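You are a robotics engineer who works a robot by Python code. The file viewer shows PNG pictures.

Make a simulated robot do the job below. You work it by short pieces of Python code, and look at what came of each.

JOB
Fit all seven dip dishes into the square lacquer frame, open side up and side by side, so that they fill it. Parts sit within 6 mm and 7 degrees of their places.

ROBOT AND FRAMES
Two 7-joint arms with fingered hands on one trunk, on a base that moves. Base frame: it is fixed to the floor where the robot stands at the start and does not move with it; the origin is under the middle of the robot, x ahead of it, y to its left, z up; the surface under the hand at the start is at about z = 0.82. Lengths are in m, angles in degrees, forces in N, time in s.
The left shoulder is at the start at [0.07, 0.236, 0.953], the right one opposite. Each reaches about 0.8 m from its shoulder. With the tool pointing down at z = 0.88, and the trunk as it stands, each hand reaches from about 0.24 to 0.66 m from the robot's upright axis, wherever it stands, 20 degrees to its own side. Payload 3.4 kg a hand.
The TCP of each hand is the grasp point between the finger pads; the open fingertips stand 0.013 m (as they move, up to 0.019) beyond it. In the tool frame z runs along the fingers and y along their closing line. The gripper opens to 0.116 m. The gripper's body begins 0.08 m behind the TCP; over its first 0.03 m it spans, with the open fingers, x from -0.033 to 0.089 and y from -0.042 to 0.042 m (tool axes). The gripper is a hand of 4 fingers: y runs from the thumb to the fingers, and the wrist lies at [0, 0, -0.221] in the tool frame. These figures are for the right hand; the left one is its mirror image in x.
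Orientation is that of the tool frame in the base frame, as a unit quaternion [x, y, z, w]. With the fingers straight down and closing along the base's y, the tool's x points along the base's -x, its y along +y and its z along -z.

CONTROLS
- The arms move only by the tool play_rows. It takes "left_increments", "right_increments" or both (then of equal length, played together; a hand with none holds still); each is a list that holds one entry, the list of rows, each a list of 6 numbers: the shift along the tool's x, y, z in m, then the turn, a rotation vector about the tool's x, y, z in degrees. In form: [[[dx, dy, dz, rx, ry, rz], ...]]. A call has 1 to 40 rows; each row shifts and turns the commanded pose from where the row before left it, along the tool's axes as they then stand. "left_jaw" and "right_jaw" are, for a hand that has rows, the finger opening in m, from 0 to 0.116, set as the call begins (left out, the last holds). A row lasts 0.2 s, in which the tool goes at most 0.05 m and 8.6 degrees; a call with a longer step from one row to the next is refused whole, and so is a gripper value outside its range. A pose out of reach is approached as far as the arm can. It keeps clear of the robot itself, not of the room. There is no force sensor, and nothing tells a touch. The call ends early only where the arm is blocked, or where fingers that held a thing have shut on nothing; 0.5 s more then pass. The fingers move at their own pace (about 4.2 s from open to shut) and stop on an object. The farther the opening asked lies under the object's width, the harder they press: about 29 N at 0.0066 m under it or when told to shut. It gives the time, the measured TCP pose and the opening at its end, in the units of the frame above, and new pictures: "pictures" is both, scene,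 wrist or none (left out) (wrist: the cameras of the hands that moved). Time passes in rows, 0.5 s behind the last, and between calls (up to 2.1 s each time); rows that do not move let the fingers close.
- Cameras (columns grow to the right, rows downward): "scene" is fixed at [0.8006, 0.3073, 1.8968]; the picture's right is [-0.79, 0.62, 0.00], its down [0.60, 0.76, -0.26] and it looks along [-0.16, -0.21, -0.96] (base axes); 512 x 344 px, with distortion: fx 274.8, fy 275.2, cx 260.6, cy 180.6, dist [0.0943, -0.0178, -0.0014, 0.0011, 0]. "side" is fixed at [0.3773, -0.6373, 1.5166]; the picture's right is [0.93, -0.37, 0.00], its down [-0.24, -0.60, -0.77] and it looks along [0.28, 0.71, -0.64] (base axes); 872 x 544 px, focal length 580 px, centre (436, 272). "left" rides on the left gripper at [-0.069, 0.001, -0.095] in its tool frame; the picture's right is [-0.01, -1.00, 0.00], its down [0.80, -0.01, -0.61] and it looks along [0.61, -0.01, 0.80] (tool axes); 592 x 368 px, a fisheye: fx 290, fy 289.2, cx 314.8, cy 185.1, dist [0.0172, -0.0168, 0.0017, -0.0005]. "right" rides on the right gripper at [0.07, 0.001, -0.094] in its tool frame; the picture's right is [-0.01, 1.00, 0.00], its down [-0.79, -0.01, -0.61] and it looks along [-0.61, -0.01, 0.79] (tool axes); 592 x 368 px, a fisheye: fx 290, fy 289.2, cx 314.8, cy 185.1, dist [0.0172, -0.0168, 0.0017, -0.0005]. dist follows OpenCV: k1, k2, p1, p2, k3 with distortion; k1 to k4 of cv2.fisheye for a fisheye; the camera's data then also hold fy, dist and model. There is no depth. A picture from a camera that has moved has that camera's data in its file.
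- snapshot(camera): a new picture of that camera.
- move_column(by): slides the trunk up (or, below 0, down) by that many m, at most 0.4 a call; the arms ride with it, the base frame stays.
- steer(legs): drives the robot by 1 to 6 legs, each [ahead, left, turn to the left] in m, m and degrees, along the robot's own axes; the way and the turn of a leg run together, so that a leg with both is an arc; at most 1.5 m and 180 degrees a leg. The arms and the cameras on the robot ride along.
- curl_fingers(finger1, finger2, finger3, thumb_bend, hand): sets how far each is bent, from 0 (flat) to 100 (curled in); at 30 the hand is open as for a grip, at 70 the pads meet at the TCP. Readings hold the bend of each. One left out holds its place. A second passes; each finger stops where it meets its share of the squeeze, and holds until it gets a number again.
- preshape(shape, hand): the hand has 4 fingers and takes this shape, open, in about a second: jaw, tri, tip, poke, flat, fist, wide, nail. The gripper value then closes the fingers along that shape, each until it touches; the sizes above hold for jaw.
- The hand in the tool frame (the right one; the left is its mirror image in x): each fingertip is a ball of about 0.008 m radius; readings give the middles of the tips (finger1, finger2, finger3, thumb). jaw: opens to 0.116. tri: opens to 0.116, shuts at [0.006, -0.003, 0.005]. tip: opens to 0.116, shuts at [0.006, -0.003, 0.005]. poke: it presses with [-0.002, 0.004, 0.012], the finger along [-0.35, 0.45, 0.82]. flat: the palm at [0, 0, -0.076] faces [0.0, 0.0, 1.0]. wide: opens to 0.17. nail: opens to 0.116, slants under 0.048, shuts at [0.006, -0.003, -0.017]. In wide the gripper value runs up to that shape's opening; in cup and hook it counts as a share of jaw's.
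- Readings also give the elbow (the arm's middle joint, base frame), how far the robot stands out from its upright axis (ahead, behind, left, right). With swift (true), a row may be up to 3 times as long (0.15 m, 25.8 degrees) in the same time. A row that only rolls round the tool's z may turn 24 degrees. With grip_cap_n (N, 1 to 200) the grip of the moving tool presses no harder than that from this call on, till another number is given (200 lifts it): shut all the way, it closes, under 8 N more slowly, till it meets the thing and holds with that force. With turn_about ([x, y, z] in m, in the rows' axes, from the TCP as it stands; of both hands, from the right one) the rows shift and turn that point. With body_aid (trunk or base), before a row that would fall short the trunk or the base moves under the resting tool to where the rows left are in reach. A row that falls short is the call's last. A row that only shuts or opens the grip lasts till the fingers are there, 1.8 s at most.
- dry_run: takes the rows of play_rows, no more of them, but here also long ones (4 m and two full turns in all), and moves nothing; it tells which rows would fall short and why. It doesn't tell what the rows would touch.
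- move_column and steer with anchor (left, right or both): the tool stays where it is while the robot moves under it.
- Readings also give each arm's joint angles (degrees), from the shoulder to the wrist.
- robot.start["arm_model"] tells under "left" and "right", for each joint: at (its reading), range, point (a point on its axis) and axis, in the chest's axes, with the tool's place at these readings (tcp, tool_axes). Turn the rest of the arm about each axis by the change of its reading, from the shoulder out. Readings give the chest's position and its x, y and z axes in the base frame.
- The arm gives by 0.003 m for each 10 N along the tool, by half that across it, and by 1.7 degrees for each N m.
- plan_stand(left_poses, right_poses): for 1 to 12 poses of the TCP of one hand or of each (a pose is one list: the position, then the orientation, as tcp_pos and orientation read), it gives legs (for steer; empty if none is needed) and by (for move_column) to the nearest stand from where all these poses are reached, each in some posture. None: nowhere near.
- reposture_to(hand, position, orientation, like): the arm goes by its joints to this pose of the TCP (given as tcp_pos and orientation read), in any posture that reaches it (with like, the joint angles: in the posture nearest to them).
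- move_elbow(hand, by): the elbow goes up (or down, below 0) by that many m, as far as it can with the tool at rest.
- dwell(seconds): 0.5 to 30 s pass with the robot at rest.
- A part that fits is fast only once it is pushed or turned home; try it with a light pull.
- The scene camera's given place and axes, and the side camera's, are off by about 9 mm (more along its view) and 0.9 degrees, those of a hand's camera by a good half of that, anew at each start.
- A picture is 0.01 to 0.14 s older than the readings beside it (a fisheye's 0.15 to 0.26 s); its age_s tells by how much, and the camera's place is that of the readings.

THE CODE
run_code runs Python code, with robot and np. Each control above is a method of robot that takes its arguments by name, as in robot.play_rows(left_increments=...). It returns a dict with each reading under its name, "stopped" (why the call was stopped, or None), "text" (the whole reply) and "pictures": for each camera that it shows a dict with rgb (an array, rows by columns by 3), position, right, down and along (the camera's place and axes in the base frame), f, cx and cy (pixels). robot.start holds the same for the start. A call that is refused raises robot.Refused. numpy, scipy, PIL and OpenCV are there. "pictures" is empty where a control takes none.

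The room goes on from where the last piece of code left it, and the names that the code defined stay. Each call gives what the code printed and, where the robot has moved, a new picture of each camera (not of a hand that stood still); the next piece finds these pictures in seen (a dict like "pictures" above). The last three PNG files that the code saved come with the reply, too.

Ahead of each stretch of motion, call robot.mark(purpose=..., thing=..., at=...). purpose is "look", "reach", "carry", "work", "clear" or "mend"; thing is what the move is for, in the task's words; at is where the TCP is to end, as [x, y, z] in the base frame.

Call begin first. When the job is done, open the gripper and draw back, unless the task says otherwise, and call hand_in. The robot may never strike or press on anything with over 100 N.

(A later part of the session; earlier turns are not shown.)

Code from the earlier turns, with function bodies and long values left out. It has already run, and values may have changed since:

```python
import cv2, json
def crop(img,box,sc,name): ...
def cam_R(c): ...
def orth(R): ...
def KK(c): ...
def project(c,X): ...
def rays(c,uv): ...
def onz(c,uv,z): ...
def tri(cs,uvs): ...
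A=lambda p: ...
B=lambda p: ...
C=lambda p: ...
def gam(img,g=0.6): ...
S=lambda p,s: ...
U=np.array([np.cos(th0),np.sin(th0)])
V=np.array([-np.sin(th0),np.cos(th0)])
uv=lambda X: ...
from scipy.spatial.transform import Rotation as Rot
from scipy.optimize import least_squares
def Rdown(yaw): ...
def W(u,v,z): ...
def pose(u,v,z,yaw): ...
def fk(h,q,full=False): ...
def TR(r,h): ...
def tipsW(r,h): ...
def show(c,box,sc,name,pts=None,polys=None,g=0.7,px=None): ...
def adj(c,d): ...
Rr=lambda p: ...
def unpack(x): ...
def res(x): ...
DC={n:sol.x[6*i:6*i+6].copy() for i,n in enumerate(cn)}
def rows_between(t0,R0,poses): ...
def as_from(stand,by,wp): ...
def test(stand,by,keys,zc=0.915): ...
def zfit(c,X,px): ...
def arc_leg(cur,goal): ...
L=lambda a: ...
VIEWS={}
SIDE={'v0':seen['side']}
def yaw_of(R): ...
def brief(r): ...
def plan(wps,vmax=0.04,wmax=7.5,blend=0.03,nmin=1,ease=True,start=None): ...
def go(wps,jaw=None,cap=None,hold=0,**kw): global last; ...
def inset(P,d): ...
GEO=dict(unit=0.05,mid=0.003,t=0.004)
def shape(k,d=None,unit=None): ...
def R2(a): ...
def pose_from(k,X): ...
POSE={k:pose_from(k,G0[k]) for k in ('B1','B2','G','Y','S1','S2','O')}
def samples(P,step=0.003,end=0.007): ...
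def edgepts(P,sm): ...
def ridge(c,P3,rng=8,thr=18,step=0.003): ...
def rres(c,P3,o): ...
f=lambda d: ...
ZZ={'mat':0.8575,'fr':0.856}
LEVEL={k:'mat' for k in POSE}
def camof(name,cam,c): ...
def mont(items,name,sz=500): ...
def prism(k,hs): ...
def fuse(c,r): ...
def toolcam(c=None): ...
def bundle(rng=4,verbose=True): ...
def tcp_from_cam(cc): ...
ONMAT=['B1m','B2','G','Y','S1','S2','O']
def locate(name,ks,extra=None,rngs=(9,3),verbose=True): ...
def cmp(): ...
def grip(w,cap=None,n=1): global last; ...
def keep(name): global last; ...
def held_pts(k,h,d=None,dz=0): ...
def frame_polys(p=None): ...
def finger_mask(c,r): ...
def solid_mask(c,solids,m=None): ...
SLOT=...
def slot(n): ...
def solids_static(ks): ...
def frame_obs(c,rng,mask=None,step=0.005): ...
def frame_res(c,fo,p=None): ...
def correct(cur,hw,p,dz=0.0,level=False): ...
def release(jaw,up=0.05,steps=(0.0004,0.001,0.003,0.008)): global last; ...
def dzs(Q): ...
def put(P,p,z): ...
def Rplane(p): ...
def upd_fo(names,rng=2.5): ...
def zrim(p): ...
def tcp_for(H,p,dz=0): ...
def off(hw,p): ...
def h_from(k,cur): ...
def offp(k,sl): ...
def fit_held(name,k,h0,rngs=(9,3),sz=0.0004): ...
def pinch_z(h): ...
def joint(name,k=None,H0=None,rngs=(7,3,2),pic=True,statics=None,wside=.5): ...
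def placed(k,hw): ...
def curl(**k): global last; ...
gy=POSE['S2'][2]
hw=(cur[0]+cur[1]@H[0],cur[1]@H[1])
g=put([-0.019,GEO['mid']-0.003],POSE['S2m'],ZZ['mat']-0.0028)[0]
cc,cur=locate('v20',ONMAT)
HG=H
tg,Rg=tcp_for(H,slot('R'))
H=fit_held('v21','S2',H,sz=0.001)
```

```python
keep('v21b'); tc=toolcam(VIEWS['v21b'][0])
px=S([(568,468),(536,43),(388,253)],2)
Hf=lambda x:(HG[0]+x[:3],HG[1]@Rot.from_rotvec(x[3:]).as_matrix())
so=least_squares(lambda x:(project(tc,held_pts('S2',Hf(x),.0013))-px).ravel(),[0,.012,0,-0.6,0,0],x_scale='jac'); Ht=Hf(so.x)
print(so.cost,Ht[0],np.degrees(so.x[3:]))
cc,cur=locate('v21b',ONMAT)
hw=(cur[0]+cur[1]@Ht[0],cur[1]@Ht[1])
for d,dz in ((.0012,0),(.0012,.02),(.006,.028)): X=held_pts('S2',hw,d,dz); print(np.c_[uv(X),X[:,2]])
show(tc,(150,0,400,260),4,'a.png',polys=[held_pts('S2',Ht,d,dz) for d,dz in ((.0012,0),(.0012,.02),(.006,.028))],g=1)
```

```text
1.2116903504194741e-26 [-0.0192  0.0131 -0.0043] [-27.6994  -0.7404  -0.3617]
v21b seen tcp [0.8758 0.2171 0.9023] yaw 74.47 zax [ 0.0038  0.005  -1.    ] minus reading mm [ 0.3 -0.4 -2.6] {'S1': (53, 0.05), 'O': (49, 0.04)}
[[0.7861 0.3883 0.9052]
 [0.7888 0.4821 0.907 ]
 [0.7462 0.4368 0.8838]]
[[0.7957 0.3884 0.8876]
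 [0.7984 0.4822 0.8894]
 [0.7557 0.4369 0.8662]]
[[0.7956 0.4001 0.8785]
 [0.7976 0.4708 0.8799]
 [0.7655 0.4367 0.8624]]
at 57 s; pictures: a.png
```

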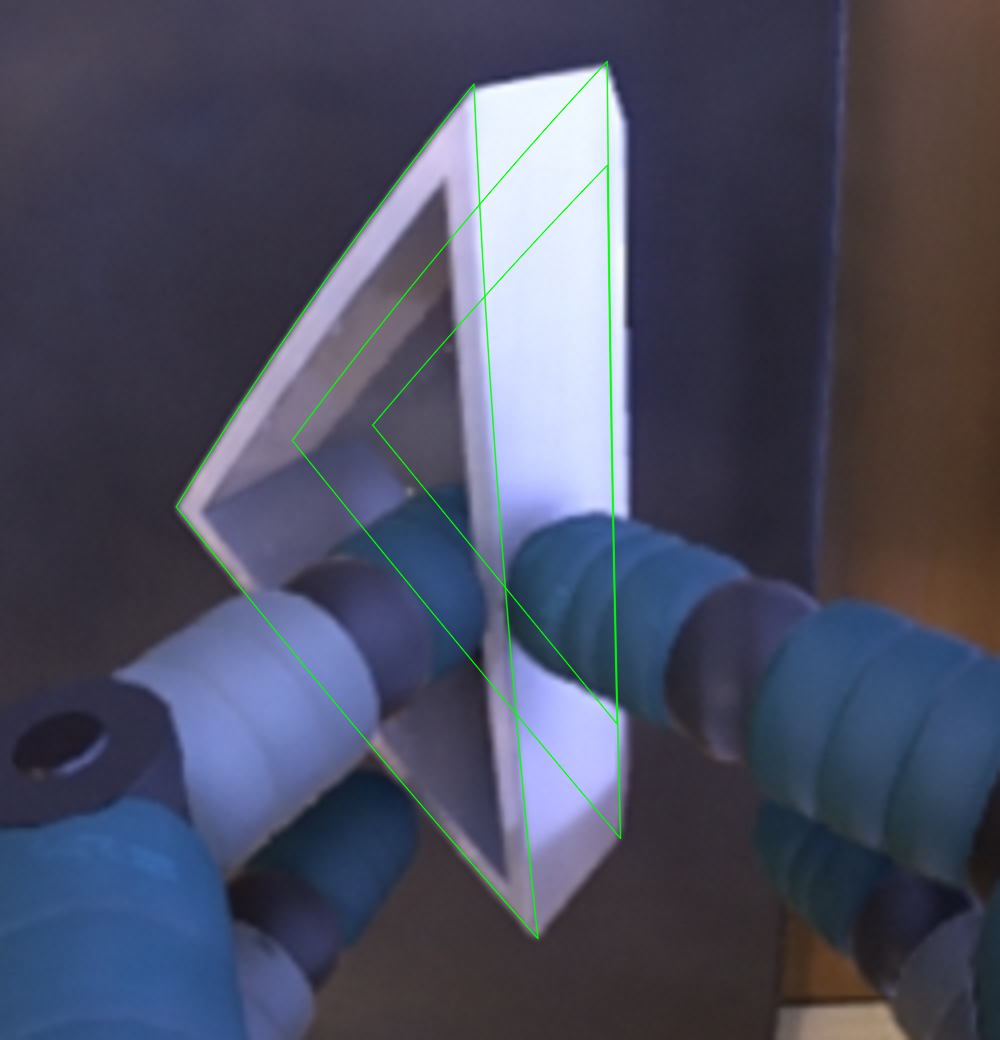

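```python
t0=cur[0]; U3=np.r_[U,0]; V3=np.r_[V,0]
pz=lambda du,z:np.r_[(t0+du*U3)[:2],z]
robot.mark(purpose='mend',thing='first small white dip dish',at=L(pz(0.003,0.8545)))
go([(pz(-0.009,0.870),Rdown(gy)),(pz(-0.002,0.863),Rdown(gy)),(pz(0.003,0.8545),Rdown(gy))],vmax=0.008,blend=0.005,start=cur)
keep('v22'); cc,cur=locate('v22',ONMAT)
show(cc,(100,0,450,300),3.5,'a.png')
```

```text
9 rows
t 58.8 stop None tcp [0.877  0.2152 0.8582] uv [0.8025 0.414 ] yaw 74.79 zax [-0.014  0.005 -1.   ] w 0.0014 bend [61.0, 50.0, 62.0, 81.0] 
  q [98.1, 96.2, -103.6, 54.7, -87.5, 85.6, 2.8] elbow [0.5827, 0.281, 1.1056] 
  tips [[-0.0189, 0.0198, 0.0056], [0.0188, 0.0369, 0.005], [0.0193, -0.0193, 0.004], [-0.0187, 0.0068, -0.0035]]
v22 seen tcp [0.876  0.2162 0.8591] yaw 74.80 zax [-0.0113  0.0019 -0.9999] minus reading mm [-1.   1.   0.9] {'S1': (34, 0.07), 'O': (15, 0.18)}
at 59 s; pictures: scene, left, side, a.png
```

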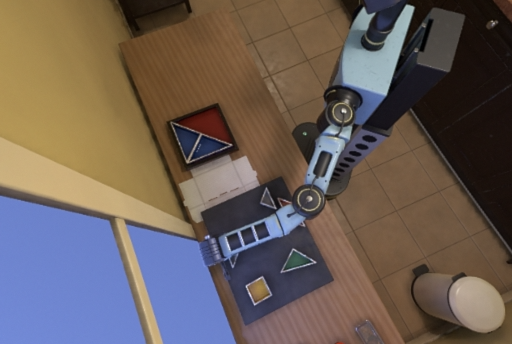

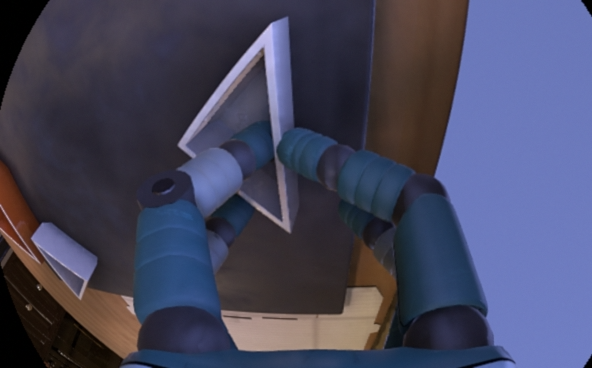

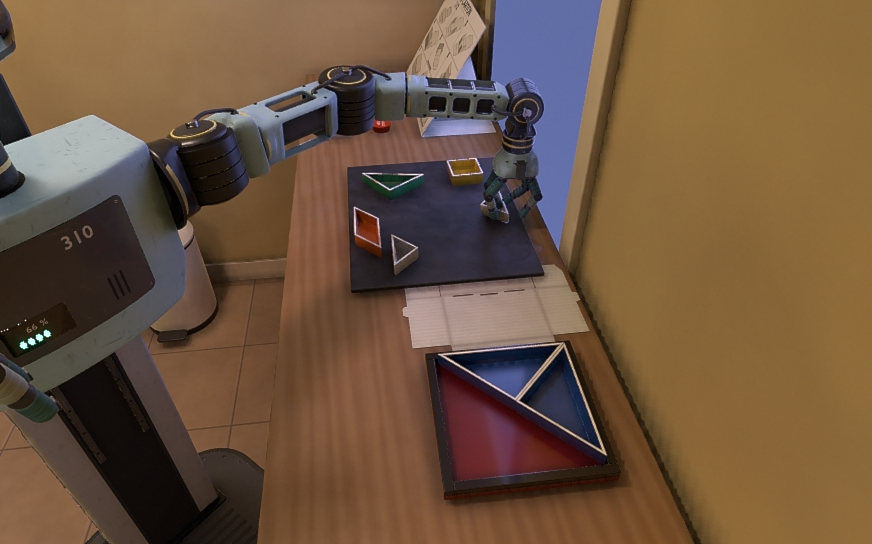

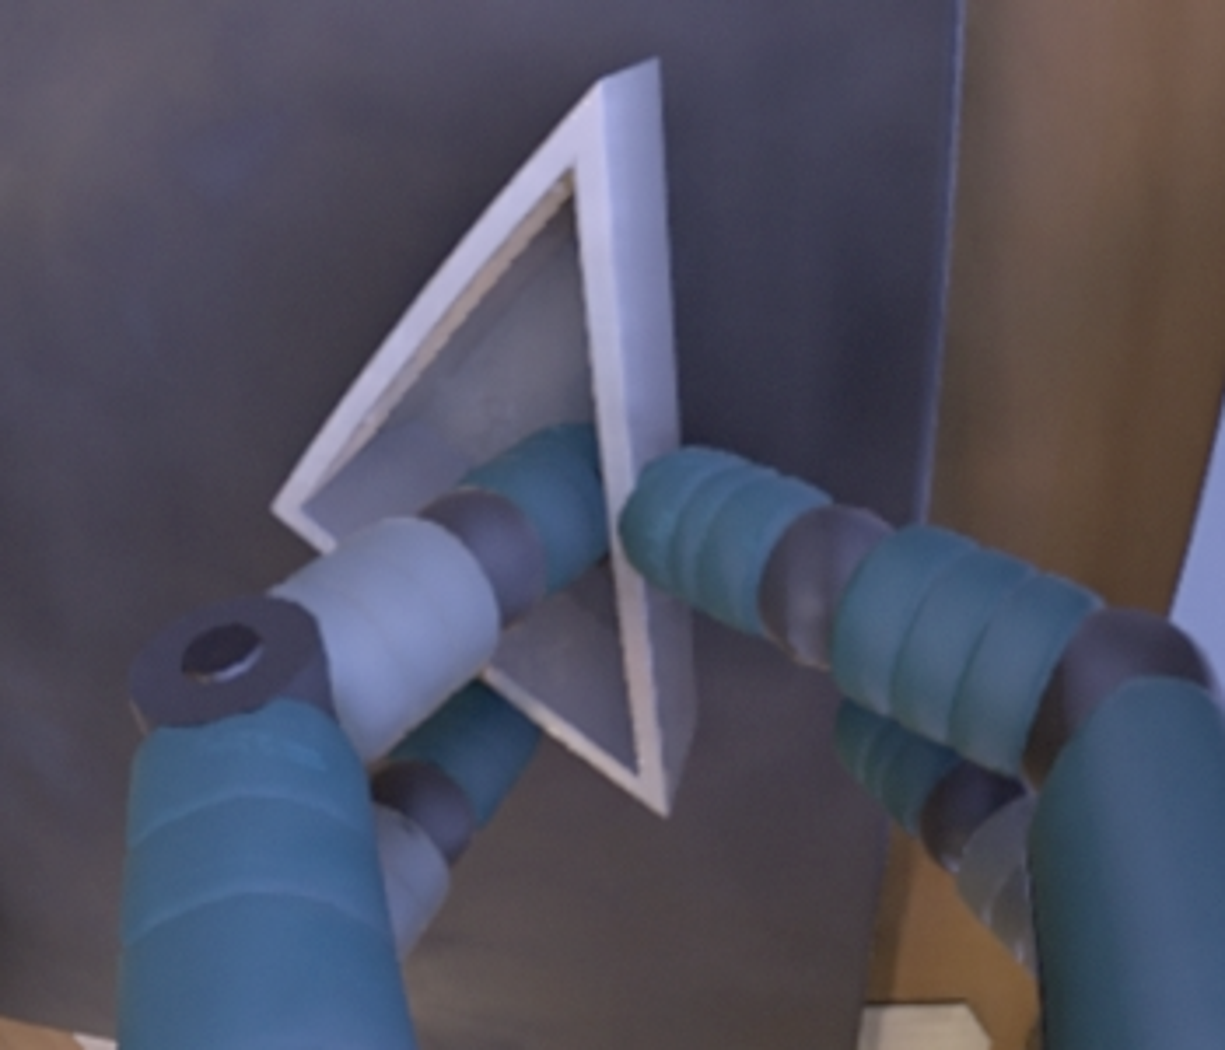

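```python
curl(finger1=60,thumb_bend=62)
keep('v23'); cc,cur=locate('v23',ONMAT)
show(cc,(100,0,450,300),3.5,'a.png')
```

```text
t 60.0 stop None tcp [0.8764 0.2161 0.857 ] uv [0.8017 0.4147] yaw 74.89 zax [-0.006  0.001 -1.   ] w 0.0277 bend [60.0, 50.0, 62.0, 62.0] 
  q [98.1, 96.7, -103.6, 55.5, -87.6, 85.0, 3.1] elbow [0.5816, 0.2863, 1.1052] 
  tips [[-0.0189, 0.0236, 0.0046], [0.0188, 0.0369, 0.005], [0.0193, -0.0193, 0.004], [-0.0177, -0.0206, 0.0052]]
v23 seen tcp [0.8765 0.2161 0.8563] yaw 74.94 zax [-0.0033 -0.0007 -1.    ] minus reading mm [ 0.1  0.  -0.7] {'S1': (20, 0.04), 'O': (8, 0.21)}
at 60 s; pictures: scene, left, side, a.png
```

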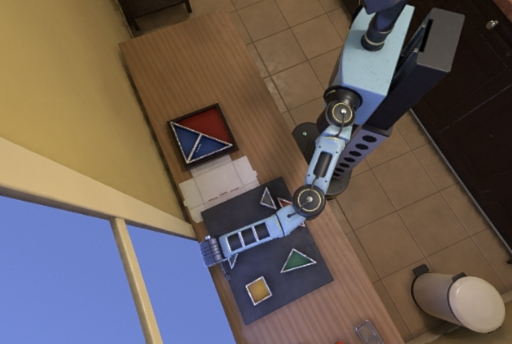

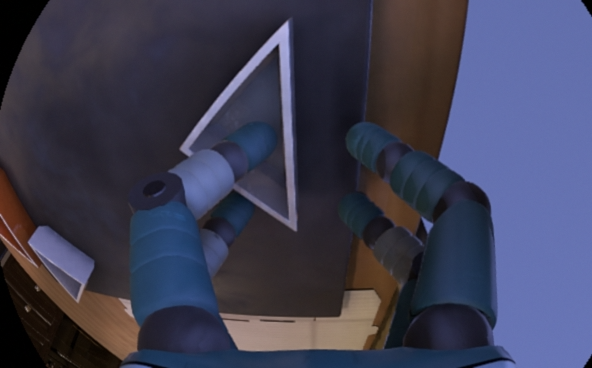

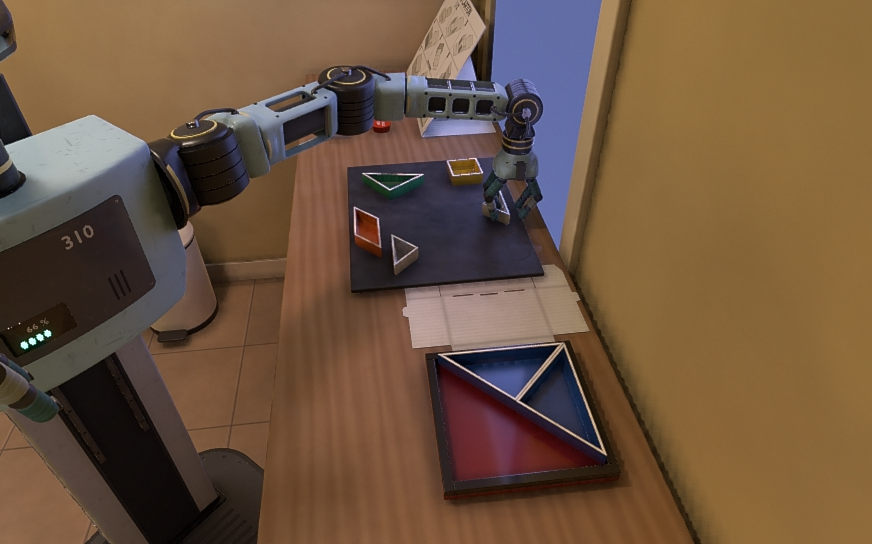

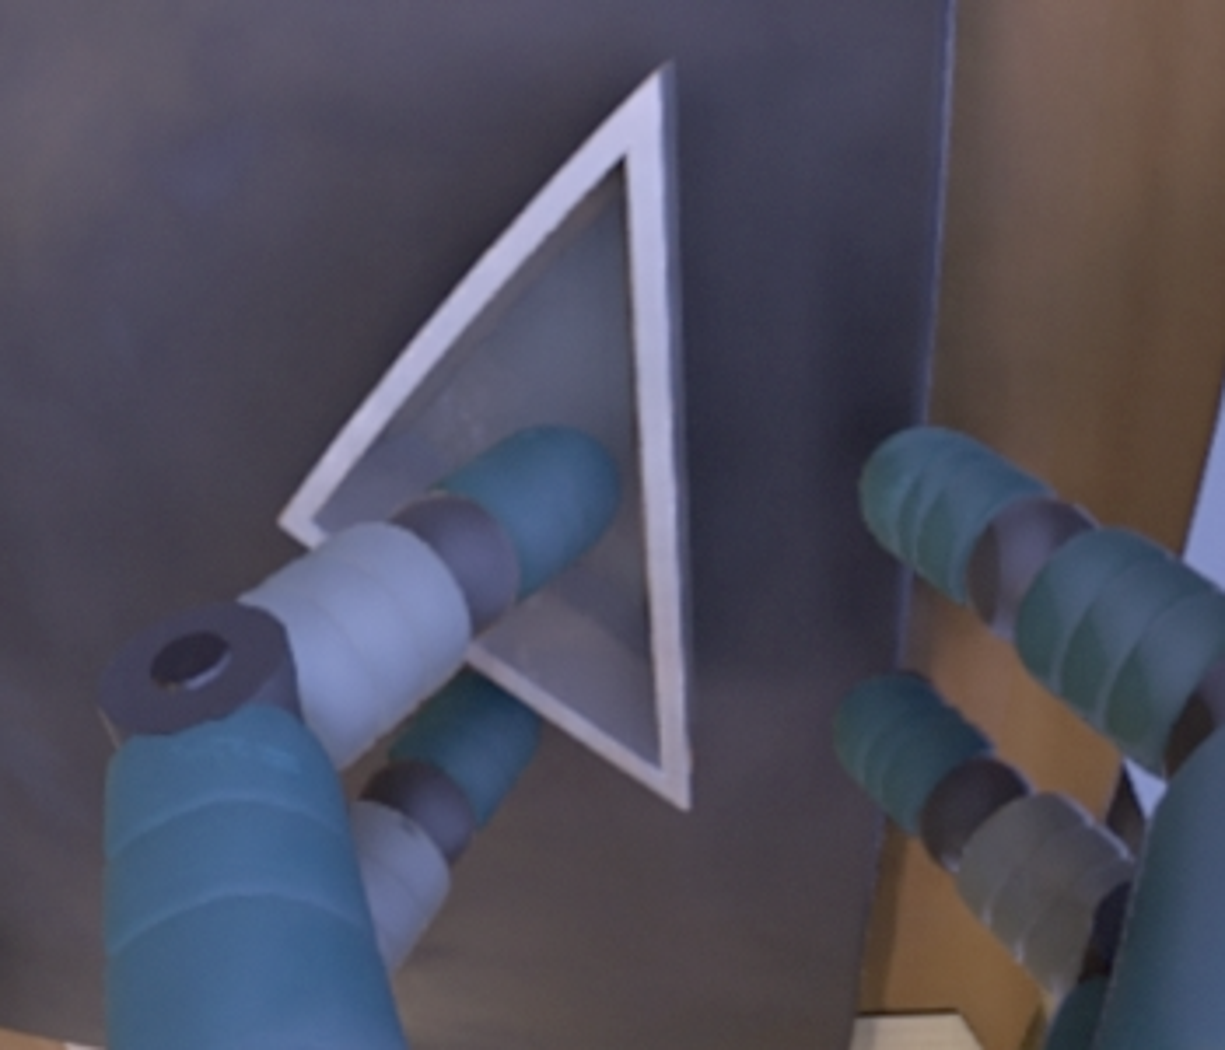

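```python
def fit_flat(cc,k,p0,z,rngs=(6,2)):
    p=np.array(p0,float)
    for rng in rngs:
        o=ridge(cc,put(shape(k),p,z),rng,step=.002); p=least_squares(lambda p:rres(cc,put(shape(k),p,z),o),p,loss='soft_l1',f_scale=.4,x_scale='jac').x
    print(k,p,np.bincount(o[:,0].astype(int)),np.median(np.abs(rres(cc,put(shape(k),p,z),o)))); return p
X=onz(cc,S([(688,812),(662,63),(277,522)],3.5)+[100,0],zrim(POSE['S2']))
POSE['S2m']=fit_flat(cc,'S2',pose_from('S2',X),ZZ['mat'])
gy=POSE['S2m'][2]; g=put([-0.0185,GEO['mid']-0.001],POSE['S2m'],ZZ['mat']-0.0015)[0]; print(g-cur[0])
robot.mark(purpose='mend',thing='first small white dip dish',at=L(g))
go([(g,Rdown(gy))],vmax=0.01,start=cur)
grip(0.0,n=2)
keep('v24'); cc,cur=locate('v24',ONMAT); print(cur[0]-g)
PINCH=np.zeros(2); HG=h_from('S2m',cur); H=fit_held('v24','S2',HG,rngs=(14,6,2),sz=0.002)
show(toolcam(VIEWS['v24'][0]),(100,0,450,300),3.5,'a.png',polys=[held_pts('S2',H)])
```

```text
S2 [ 0.8746  0.2364 75.3738] [35 24  2] 0.04970071041300593
[-0.0083  0.0028 -0.0004]
3 rows
t 61.1 stop None tcp [0.868  0.218  0.8554] uv [0.7931 0.4146] yaw 75.46 zax [-0.006  0.001 -1.   ] w 0.0275 bend [60.0, 50.0, 62.0, 62.0] 
  q [97.9, 99.3, -102.8, 59.6, -88.5, 85.1, 5.3] elbow [0.5759, 0.2972, 1.1045] 
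  tips [[-0.0189, 0.0236, 0.0046], [0.0188, 0.0369, 0.005], [0.0193, -0.0193, 0.004], [-0.0177, -0.0206, 0.0052]]
t 63.3 stop None tcp [0.8677 0.2179 0.8555] uv [0.7929 0.4144] yaw 75.46 zax [-0.007  0.002 -1.   ] w 0.0039 bend [70.0, 64.0, 73.0, 72.0] 
  q [97.9, 99.3, -102.8, 59.6, -88.5, 85.2, 5.3] elbow [0.5759, 0.2972, 1.1045] 
  tips [[-0.0182, 0.0082, 0.0038], [0.0189, 0.0176, 0.0039], [0.0188, -0.0028, 0.0025], [-0.0177, -0.0054, 0.0034]]
v24 seen tcp [0.8679 0.2179 0.8552] yaw 75.40 zax [-0.0045  0.0003 -1.    ] minus reading mm [ 0.2 -0.  -0.3] {'S1': (36, 0.05), 'O': (10, 0.18)}
[-0.0004 -0.001  -0.0008]
v24 S2 in hand mm [-19.6  -1.8  -2.5] x axis [-0.9965 -0.0836 -0.0036] up [ 0.003   0.0078 -1.    ] n [31 24  1] mad 0.06 sd [0.2  0.05 1.01 1.46 2.45 0.15]
at 63 s; pictures: scene, left, side, a.png
```

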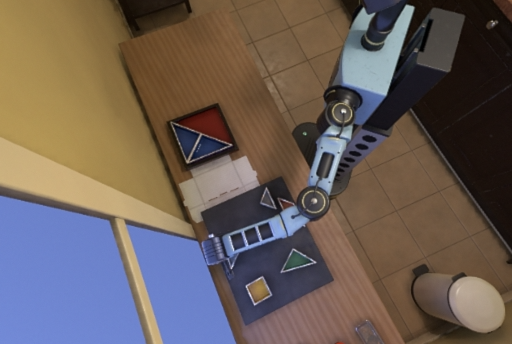

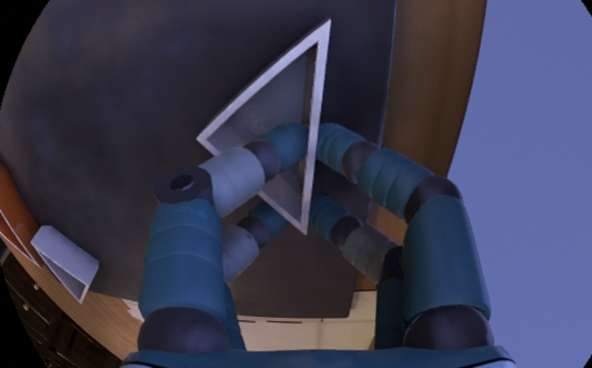

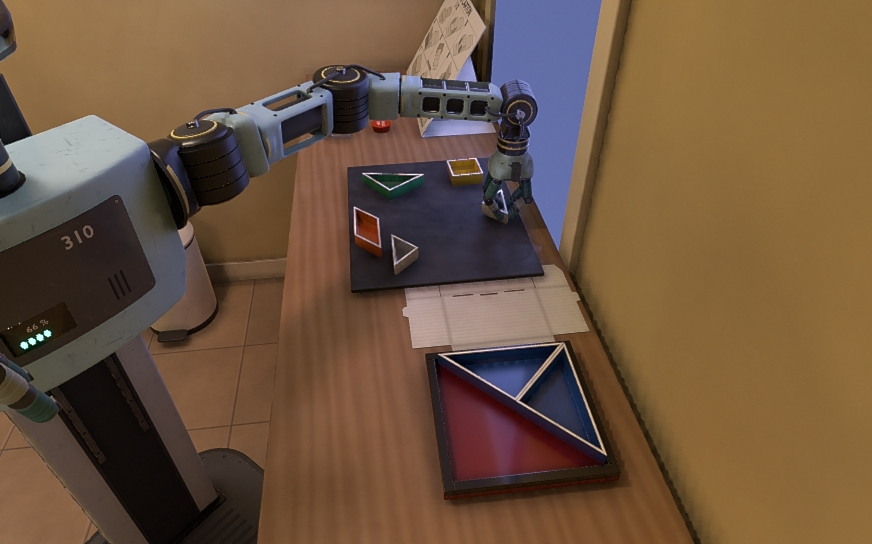

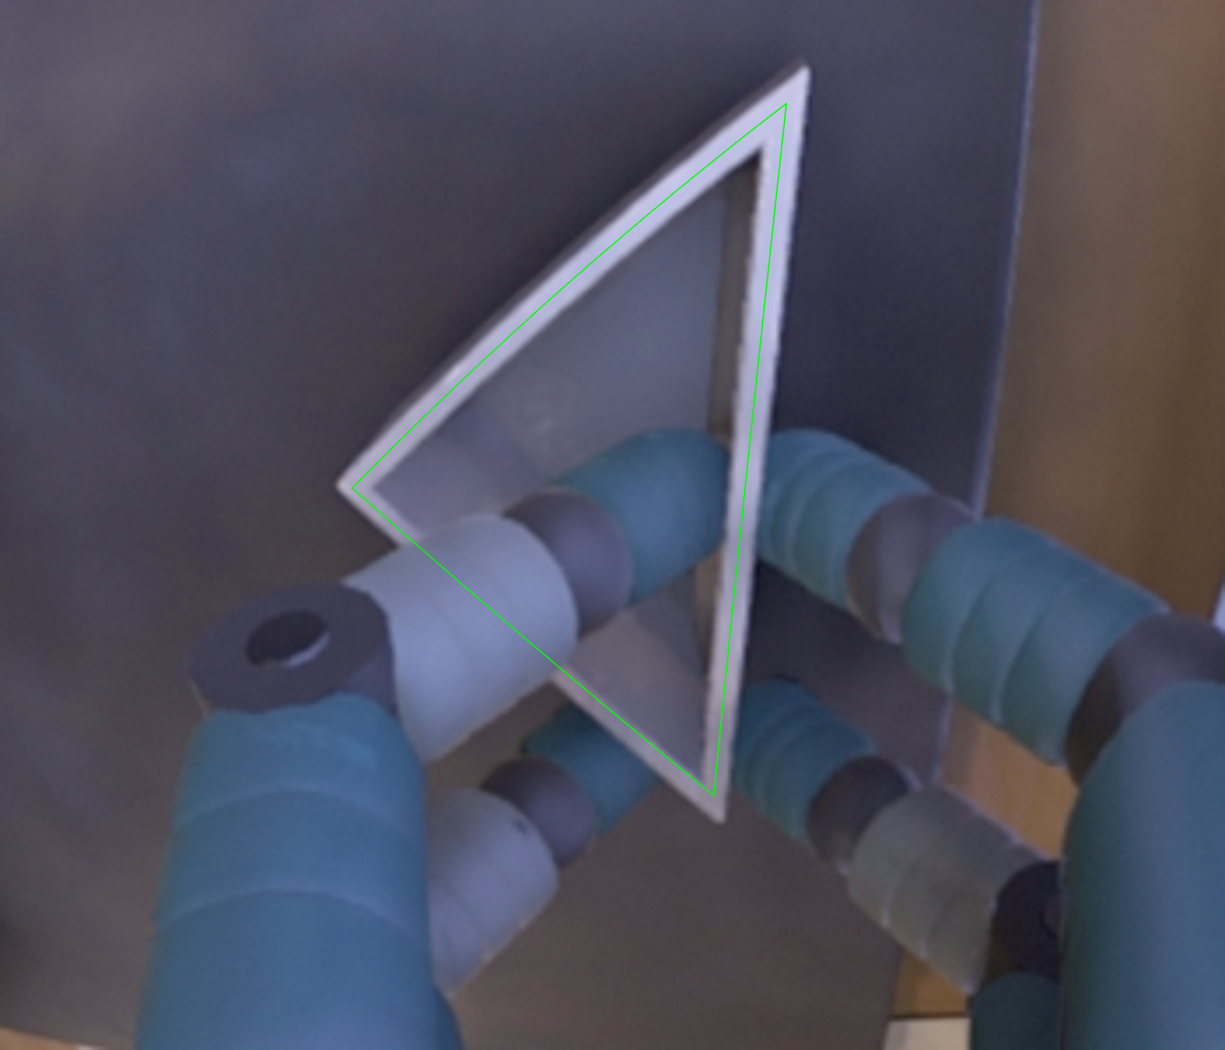

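```python
HG=H
tg,Rg=tcp_for(H,slot('R'))
robot.mark(purpose='carry',thing='first small white dip dish',at=L(tg))
go([(cur[0]+[0,0,0.05],Rdown(gy))],vmax=0.015,start=cur)
keep('v25'); H=fit_held('v25','S2',H,sz=0.001)
show(toolcam(VIEWS['v25'][0]),(100,0,450,300),3,'c.png',polys=[held_pts('S2',H),held_pts('S2',H,.0042,.02)])
assert H[1][2,2]<-0.995 and np.abs(H[0]-HG[0]).max()<0.003
tg,Rg=tcp_for(H,slot('R'),0.036); print(uv(tg),yaw_of(Rg))
go([(W(0.735,0.2,0.912),Rdown(45)),(W(0.725,-0.07,0.908),Rdown(-3)),(tg,Rg)],vmax=0.04,blend=0.08,hold=1)
keep('v26'); cc,cur,H,hw=joint('v26','S2',H,rngs=(5,2,2)); off(hw,slot('R'))
```

```text
6 rows
t 64.9 stop None tcp [0.8686 0.2193 0.9053] uv [0.7934 0.416 ] yaw 75.37 zax [ 0.004  0.001 -1.   ] w 0.0039 bend [70.0, 65.0, 73.0, 72.0] 
  q [99.3, 100.3, -93.1, 61.2, -94.5, 93.9, 5.7] elbow [0.5719, 0.2998, 1.1081] 
  tips [[-0.019, 0.0077, 0.0034], [0.0192, 0.0158, 0.0042], [0.0189, -0.0016, 0.0028], [-0.0181, -0.0054, 0.0038]]
v25 S2 in hand mm [-19.7  -1.7  -2.8] x axis [-0.9949 -0.0931  0.0389] up [-0.0419  0.0302 -0.9987] n [37 24  3] mad 0.07 sd [0.31 0.06 1.57 2.46 2.41 0.1 ]
[[ 0.7206 -0.1489]] -9.945580769411405
18 rows
t 69.5 stop None tcp [ 0.6649 -0.3128  0.8908] uv [ 0.7196 -0.1489] yaw -9.91 zax [ 0.047  0.03  -0.998] w 0.0039 bend [70.0, 65.0, 73.0, 72.0] 
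  q [93.4, 28.2, -97.5, 47.6, -86.9, 88.6, -21.2] elbow [0.5638, -0.0235, 1.1223] 
  tips [[-0.019, 0.0077, 0.0034], [0.0192, 0.0158, 0.0042], [0.0189, -0.0016, 0.0028], [-0.0181, -0.0054, 0.0038]]
v26 S2 in hand mm [-19.   -1.1  -1.7] x axis [-0.9951 -0.0913  0.0375] up [-0.0399  0.0242 -0.9989] n [0 2 2] mad 0.02 sd [0.53 0.82 0.99 2.66 2.69 1.62]
v26 tcp [ 0.6643 -0.313   0.8897] yaw -9.87 minus reading [-0.6 -0.2 -1.1] [ 0.07 -0.04  0.03] frame n [67, 22, 15, 0] 0.11 [] {'BT': (39, 0.16), 'BL': (62, 0.06)}
  held [ 0.6824 -0.3173  0.892 ] ang -15.75 up [ 0.0066 -0.0204  0.9998] in hand [-18.6  -1.1  -1.6] [-0.0505  0.0184 -0.9986] mad 0.02 side 5 0.19
  off slot (frame axes) mm [-2.7  0.2] dz 36.3 rot [ 0.71  0.66 -0.55]
at 70 s; pictures: scene, left, side, c.png, a.png, b.png
```

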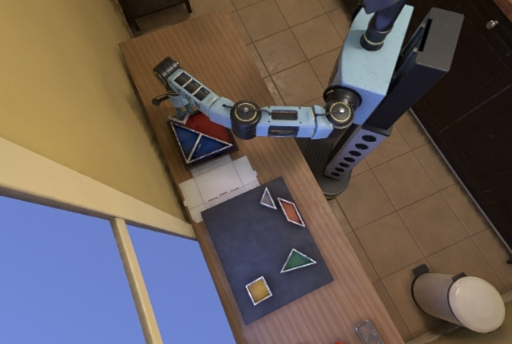

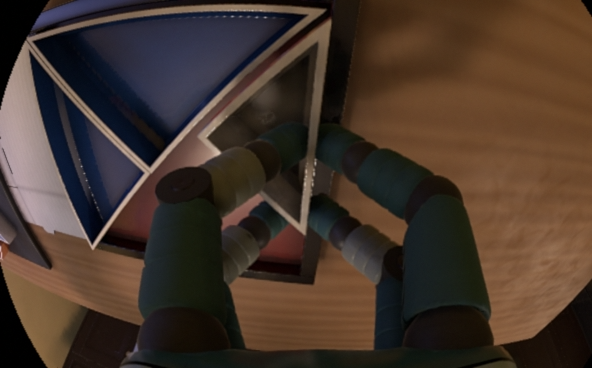

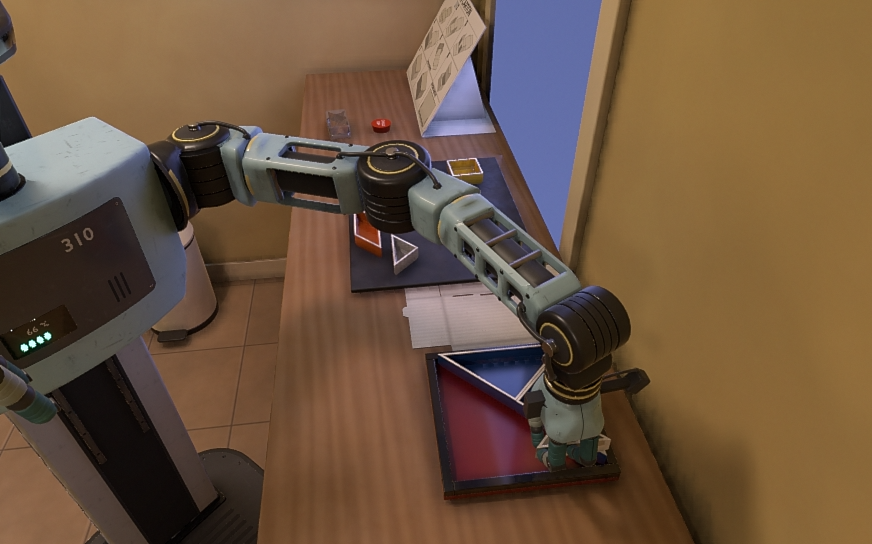

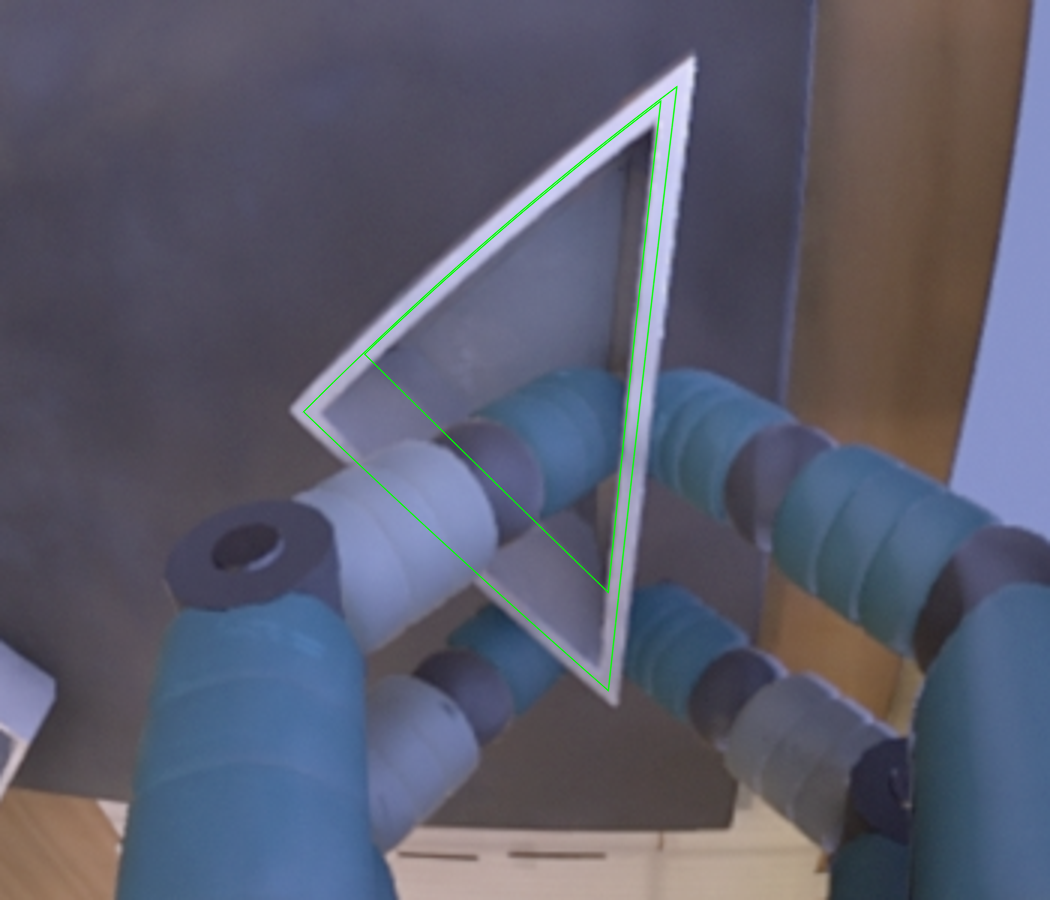

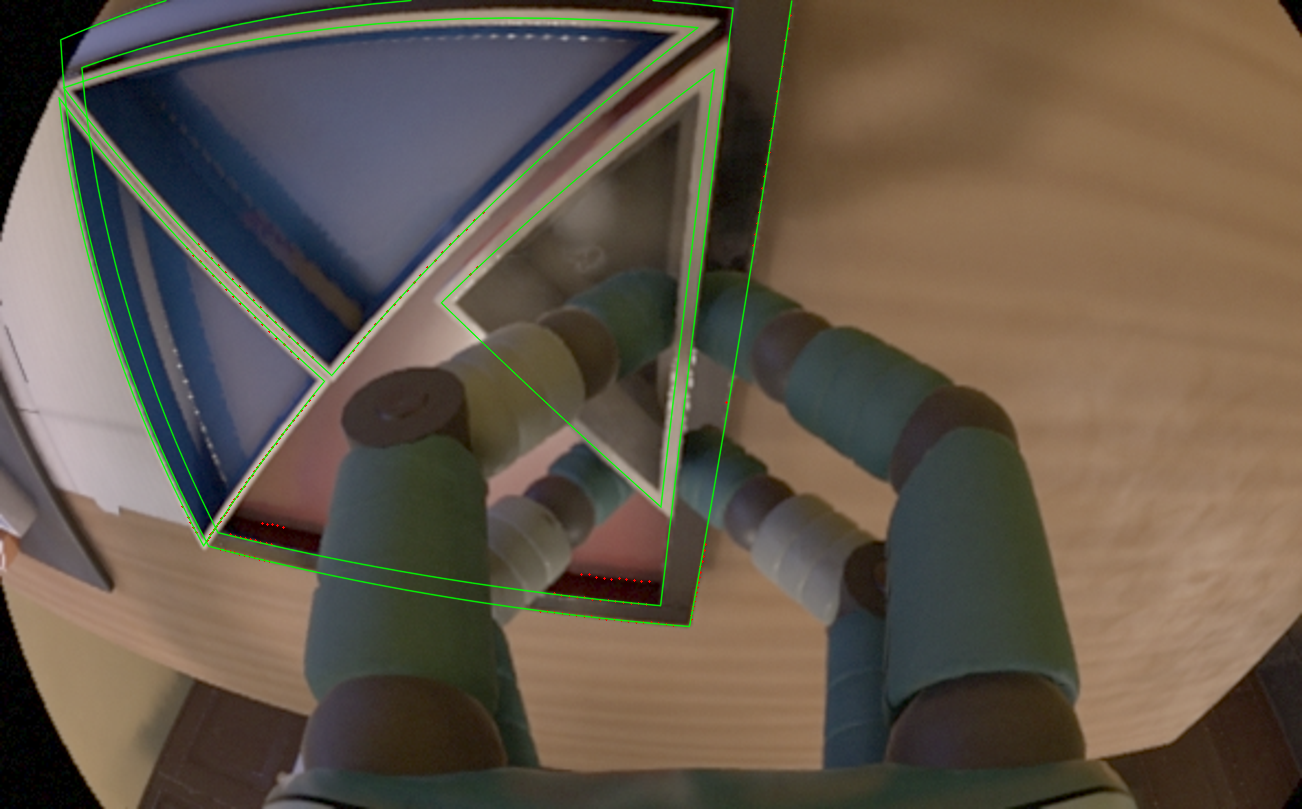

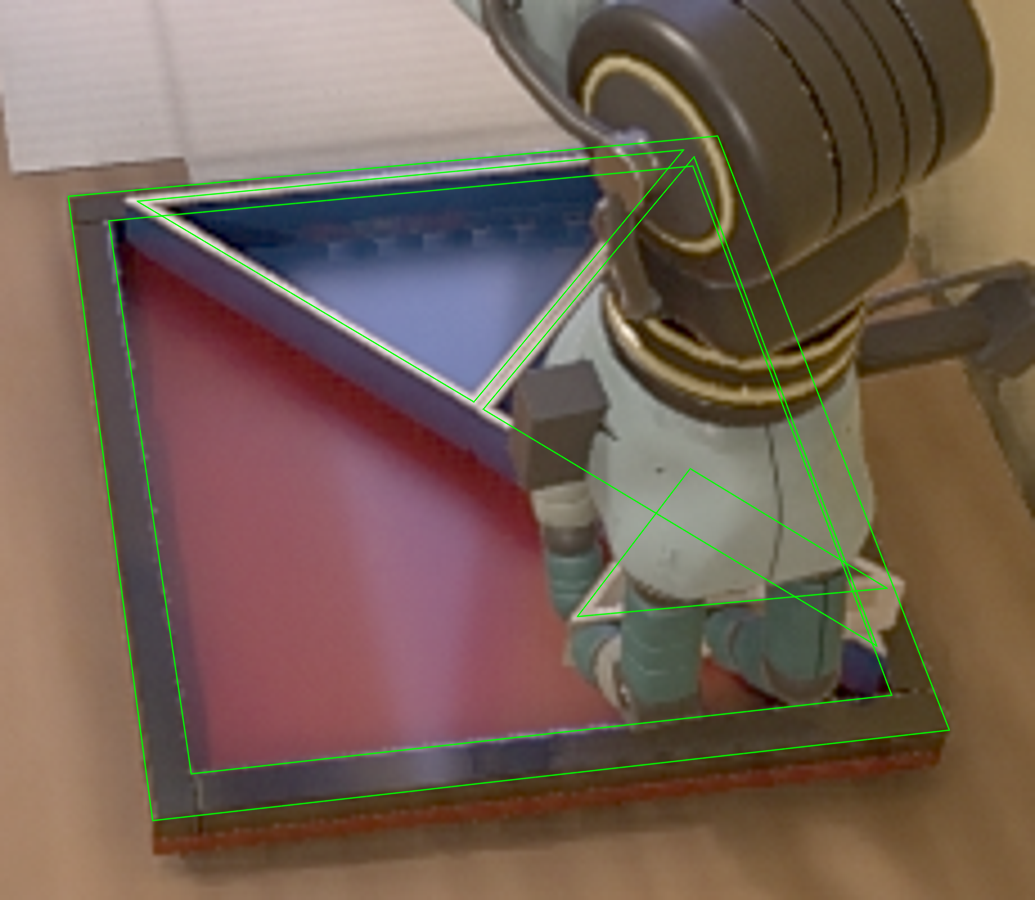

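```python
_ridge=ridge
def ridge(c,P3,rng=8,thr=18,step=0.003):
    if c.get('model')=='fisheye':
        c=dict(c); im=c['rgb'].astype(np.float32); mx=cv2.GaussianBlur(cv2.dilate(im.min(2),np.ones((21,21),np.uint8)),(0,0),12); c['rgb']=im*(190/np.clip(mx,70,190))[:,:,None]; thr=13
    return _ridge(c,P3,rng,thr,step)
def grasp_pose(name,k,H0,ks):
    cc,cur=locate(name,ks,verbose=False); hw=(cur[0]+cur[1]@H0[0],cur[1]@H0[1])
    POSE['_']=fit_flat(cc,k,np.r_[hw[0][:2],np.degrees(np.arctan2(hw[1][1,0],hw[1][0,0]))],ZZ['mat'],(3,2)); LEVEL['_']='mat'; return h_from('_',cur)
HG=grasp_pose('v24','S2',HG,ONMAT); print(HG)
for v in ('v24','v25','v26'): H=fit_held(v,'S2',HG,rngs=(4,2))
keep('v26'); cc,cur,H,hw=joint('v26','S2',HG,rngs=(4,2,2),wside=0); off(hw,slot('R'))
```

```text
S2 [ 0.8746  0.2366 70.5596] [37 24 13] 0.1564113902174193
(array([-0.0194, -0.0018, -0.0019]), array([[-0.9963, -0.0853, -0.007 ],
       [-0.0853,  0.9963,  0.003 ],
       [ 0.0068,  0.0036, -1.    ]]))
v24 S2 in hand mm [-19.2  -1.8  -1. ] x axis [-0.9937 -0.0875  0.0699] up [-0.0683 -0.0214 -0.9974] n [37 24 13] mad 0.08 sd [0.09 0.04 0.65 0.92 0.86 0.1 ]
v25 S2 in hand mm [-19.4  -1.8  -0.7] x axis [-0.992  -0.0956  0.0822] up [-0.0806 -0.0203 -0.9965] n [37 24 13] mad 0.10 sd [0.09 0.04 0.67 0.96 0.89 0.1 ]
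v26 S2 in hand mm [-19.4  -1.8  -0.5] x axis [-0.9915 -0.0939  0.0904] up [-0.0881 -0.0283 -0.9957] n [34 24 11] mad 0.10 sd [0.1  0.04 0.68 1.06 0.97 0.11]
v26 S2 in hand mm [-19.4  -1.8  -0.5] x axis [-0.9915 -0.0938  0.0899] up [-0.0878 -0.0266 -0.9958] n [34 24 11] mad 0.09 sd [0.1  0.04 0.68 1.04 0.96 0.11]
v26 tcp [ 0.6642 -0.3129  0.8899] yaw -9.88 minus reading [-0.7 -0.1 -0.9] [ 0.04 -0.07 -0.02] frame n [67, 22, 15, 0] 0.12 [] {'BT': (127, 0.08), 'BL': (95, 0.11)}
  held [ 0.6829 -0.318   0.8908] ang -15.06 up [ 0.0449 -0.058   0.9973] in hand [-19.4  -1.8  -0.2] [-0.095  -0.0132 -0.9954] mad 0.09 side 4 0.68
  off slot (frame axes) mm [-1.9 -0.3] dz 35.1 rot [2.86 2.85 0.08]
at 70 s; pictures: a.png, b.png
```

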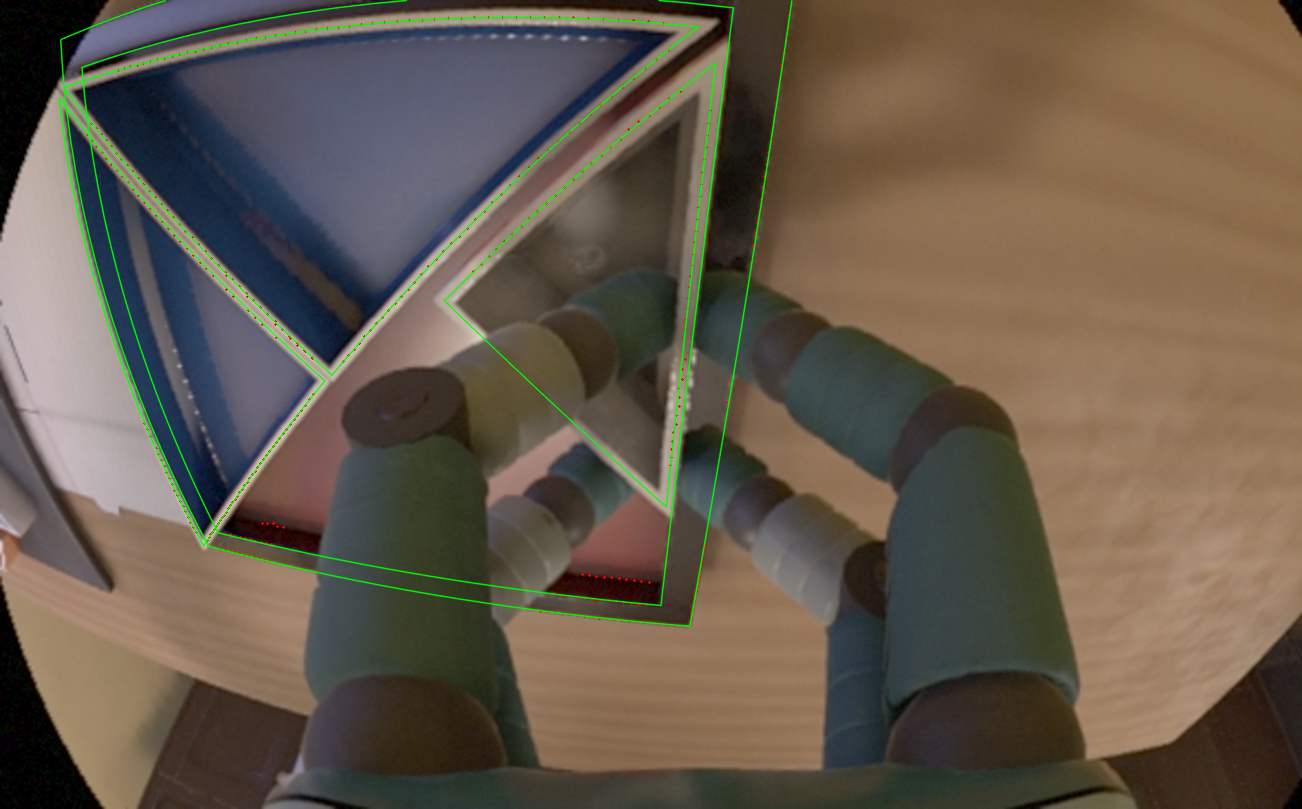

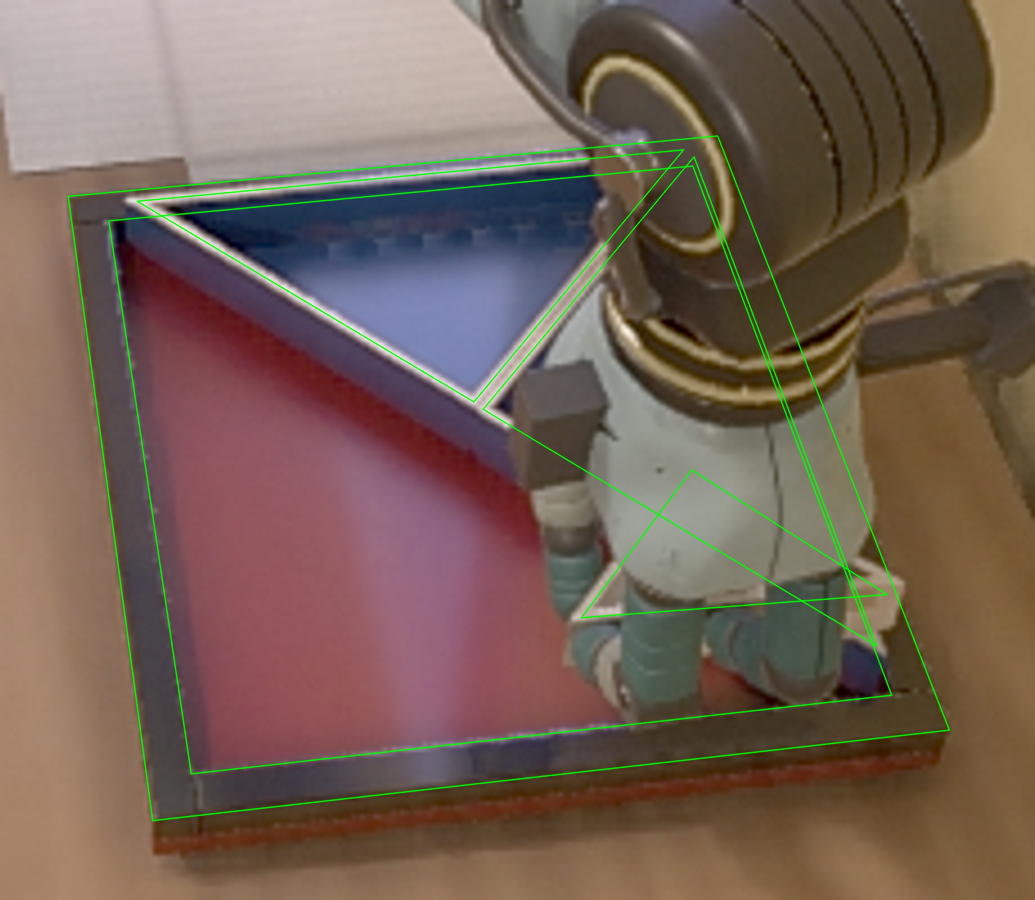

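```python
def diffH(name,gname,k):
    a=fit_held(gname,k,HG,rngs=(4,2)); b=fit_held(name,k,a,rngs=(6,2)); R=b[1]@a[1].T
    return (b[0]+R@(HG[0]-a[0]),R@HG[1])
def HW(cur,H): return (cur[0]+cur[1]@H[0],cur[1]@H[1])
H=diffH('v26','v24','S2'); hw=HW(cur,H); off(hw,slot('R'))
show(adj(SIDE['v26'],DC['side']),(520,410,630,490),10,'c.png',polys=[held_pts('S2',hw)])
tg,Rg=tcp_for(H,slot('R'),0.0); print(tg-cur[0])
go([(tg+[0,0,0.026]-0.002*U3,Rg),(tg+[0,0,0.008]-0.001*U3,Rg),(tg+0.0005*U3,Rg)],vmax=0.008,wmax=1.5,blend=0.005,start=cur,hold=2)
keep('v27'); cc,cur,_,_=joint('v27','S2',HG,rngs=(4,2,2),wside=0); H=diffH('v27','v24','S2'); hw=HW(cur,H); off(hw,slot('R'))
```

```text
v24 S2 in hand mm [-19.2  -1.8  -1. ] x axis [-0.9937 -0.0875  0.0699] up [-0.0683 -0.0214 -0.9974] n [37 24 13] mad 0.08 sd [0.09 0.04 0.65 0.92 0.86 0.1 ]
v26 S2 in hand mm [-19.4  -1.8  -0.3] x axis [-0.9912 -0.094   0.0931] up [-0.0906 -0.0306 -0.9954] n [35 24 11] mad 0.10 sd [0.1  0.04 0.65 1.02 0.93 0.09]
  off slot (frame axes) mm [-1.8 -0.2] dz 36.2 rot [ 1.81 -0.79  0.09]
[ 0.0017 -0.0003 -0.0361]
9 rows
t 71.5 stop None tcp [ 0.6656 -0.3132  0.855 ] uv [ 0.7203 -0.1492] yaw -10.22 zax [ 0.036 -0.001 -0.999] w 0.004 bend [70.0, 65.0, 73.0, 72.0] 
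  q [89.7, 29.0, -97.3, 47.6, -87.2, 83.7, -22.2] elbow [0.5657, -0.0216, 1.107] 
  tips [[-0.019, 0.0077, 0.0034], [0.0192, 0.0158, 0.0042], [0.0189, -0.0016, 0.0028], [-0.0181, -0.0054, 0.0038]]
v27 S2 in hand mm [-19.5  -1.8  -1.4] x axis [-0.9941 -0.0938  0.054 ] up [-0.051  -0.0344 -0.9981] n [37 24 10] mad 0.13 sd [0.1  0.04 0.67 1.01 0.89 0.1 ]
v27 tcp [ 0.6663 -0.3129  0.8562] yaw -10.25 minus reading [0.7 0.3 1.2] [-0.41 -0.26 -0.05] frame n [76, 25, 19, 0] 0.1 [] {'BT': (104, 0.13), 'BL': (81, 0.09)}
  held [ 0.6851 -0.3181  0.8583] ang -15.55 up [-0.0001  0.0095  1.    ] in hand [-19.4  -1.8  -1.3] [-0.0425  0.0103 -0.999 ] mad 0.11 side 1 0.22
v24 S2 in hand mm [-19.2  -1.8  -1. ] x axis [-0.9937 -0.0875  0.0699] up [-0.0683 -0.0214 -0.9974] n [37 24 13] mad 0.08 sd [0.09 0.04 0.65 0.92 0.86 0.1 ]
v27 S2 in hand mm [-19.5  -1.8  -1.2] x axis [-0.9938 -0.094   0.0599] up [-0.0563 -0.0403 -0.9976] n [37 24 10] mad 0.14 sd [0.1  0.04 0.64 1.   0.87 0.09]
  off slot (frame axes) mm [0.3 0.2] dz 3.5 rot [-0.02 -2.66 -0.38]
at 72 s; pictures: scene, left, side, c.png, a.png, b.png
```

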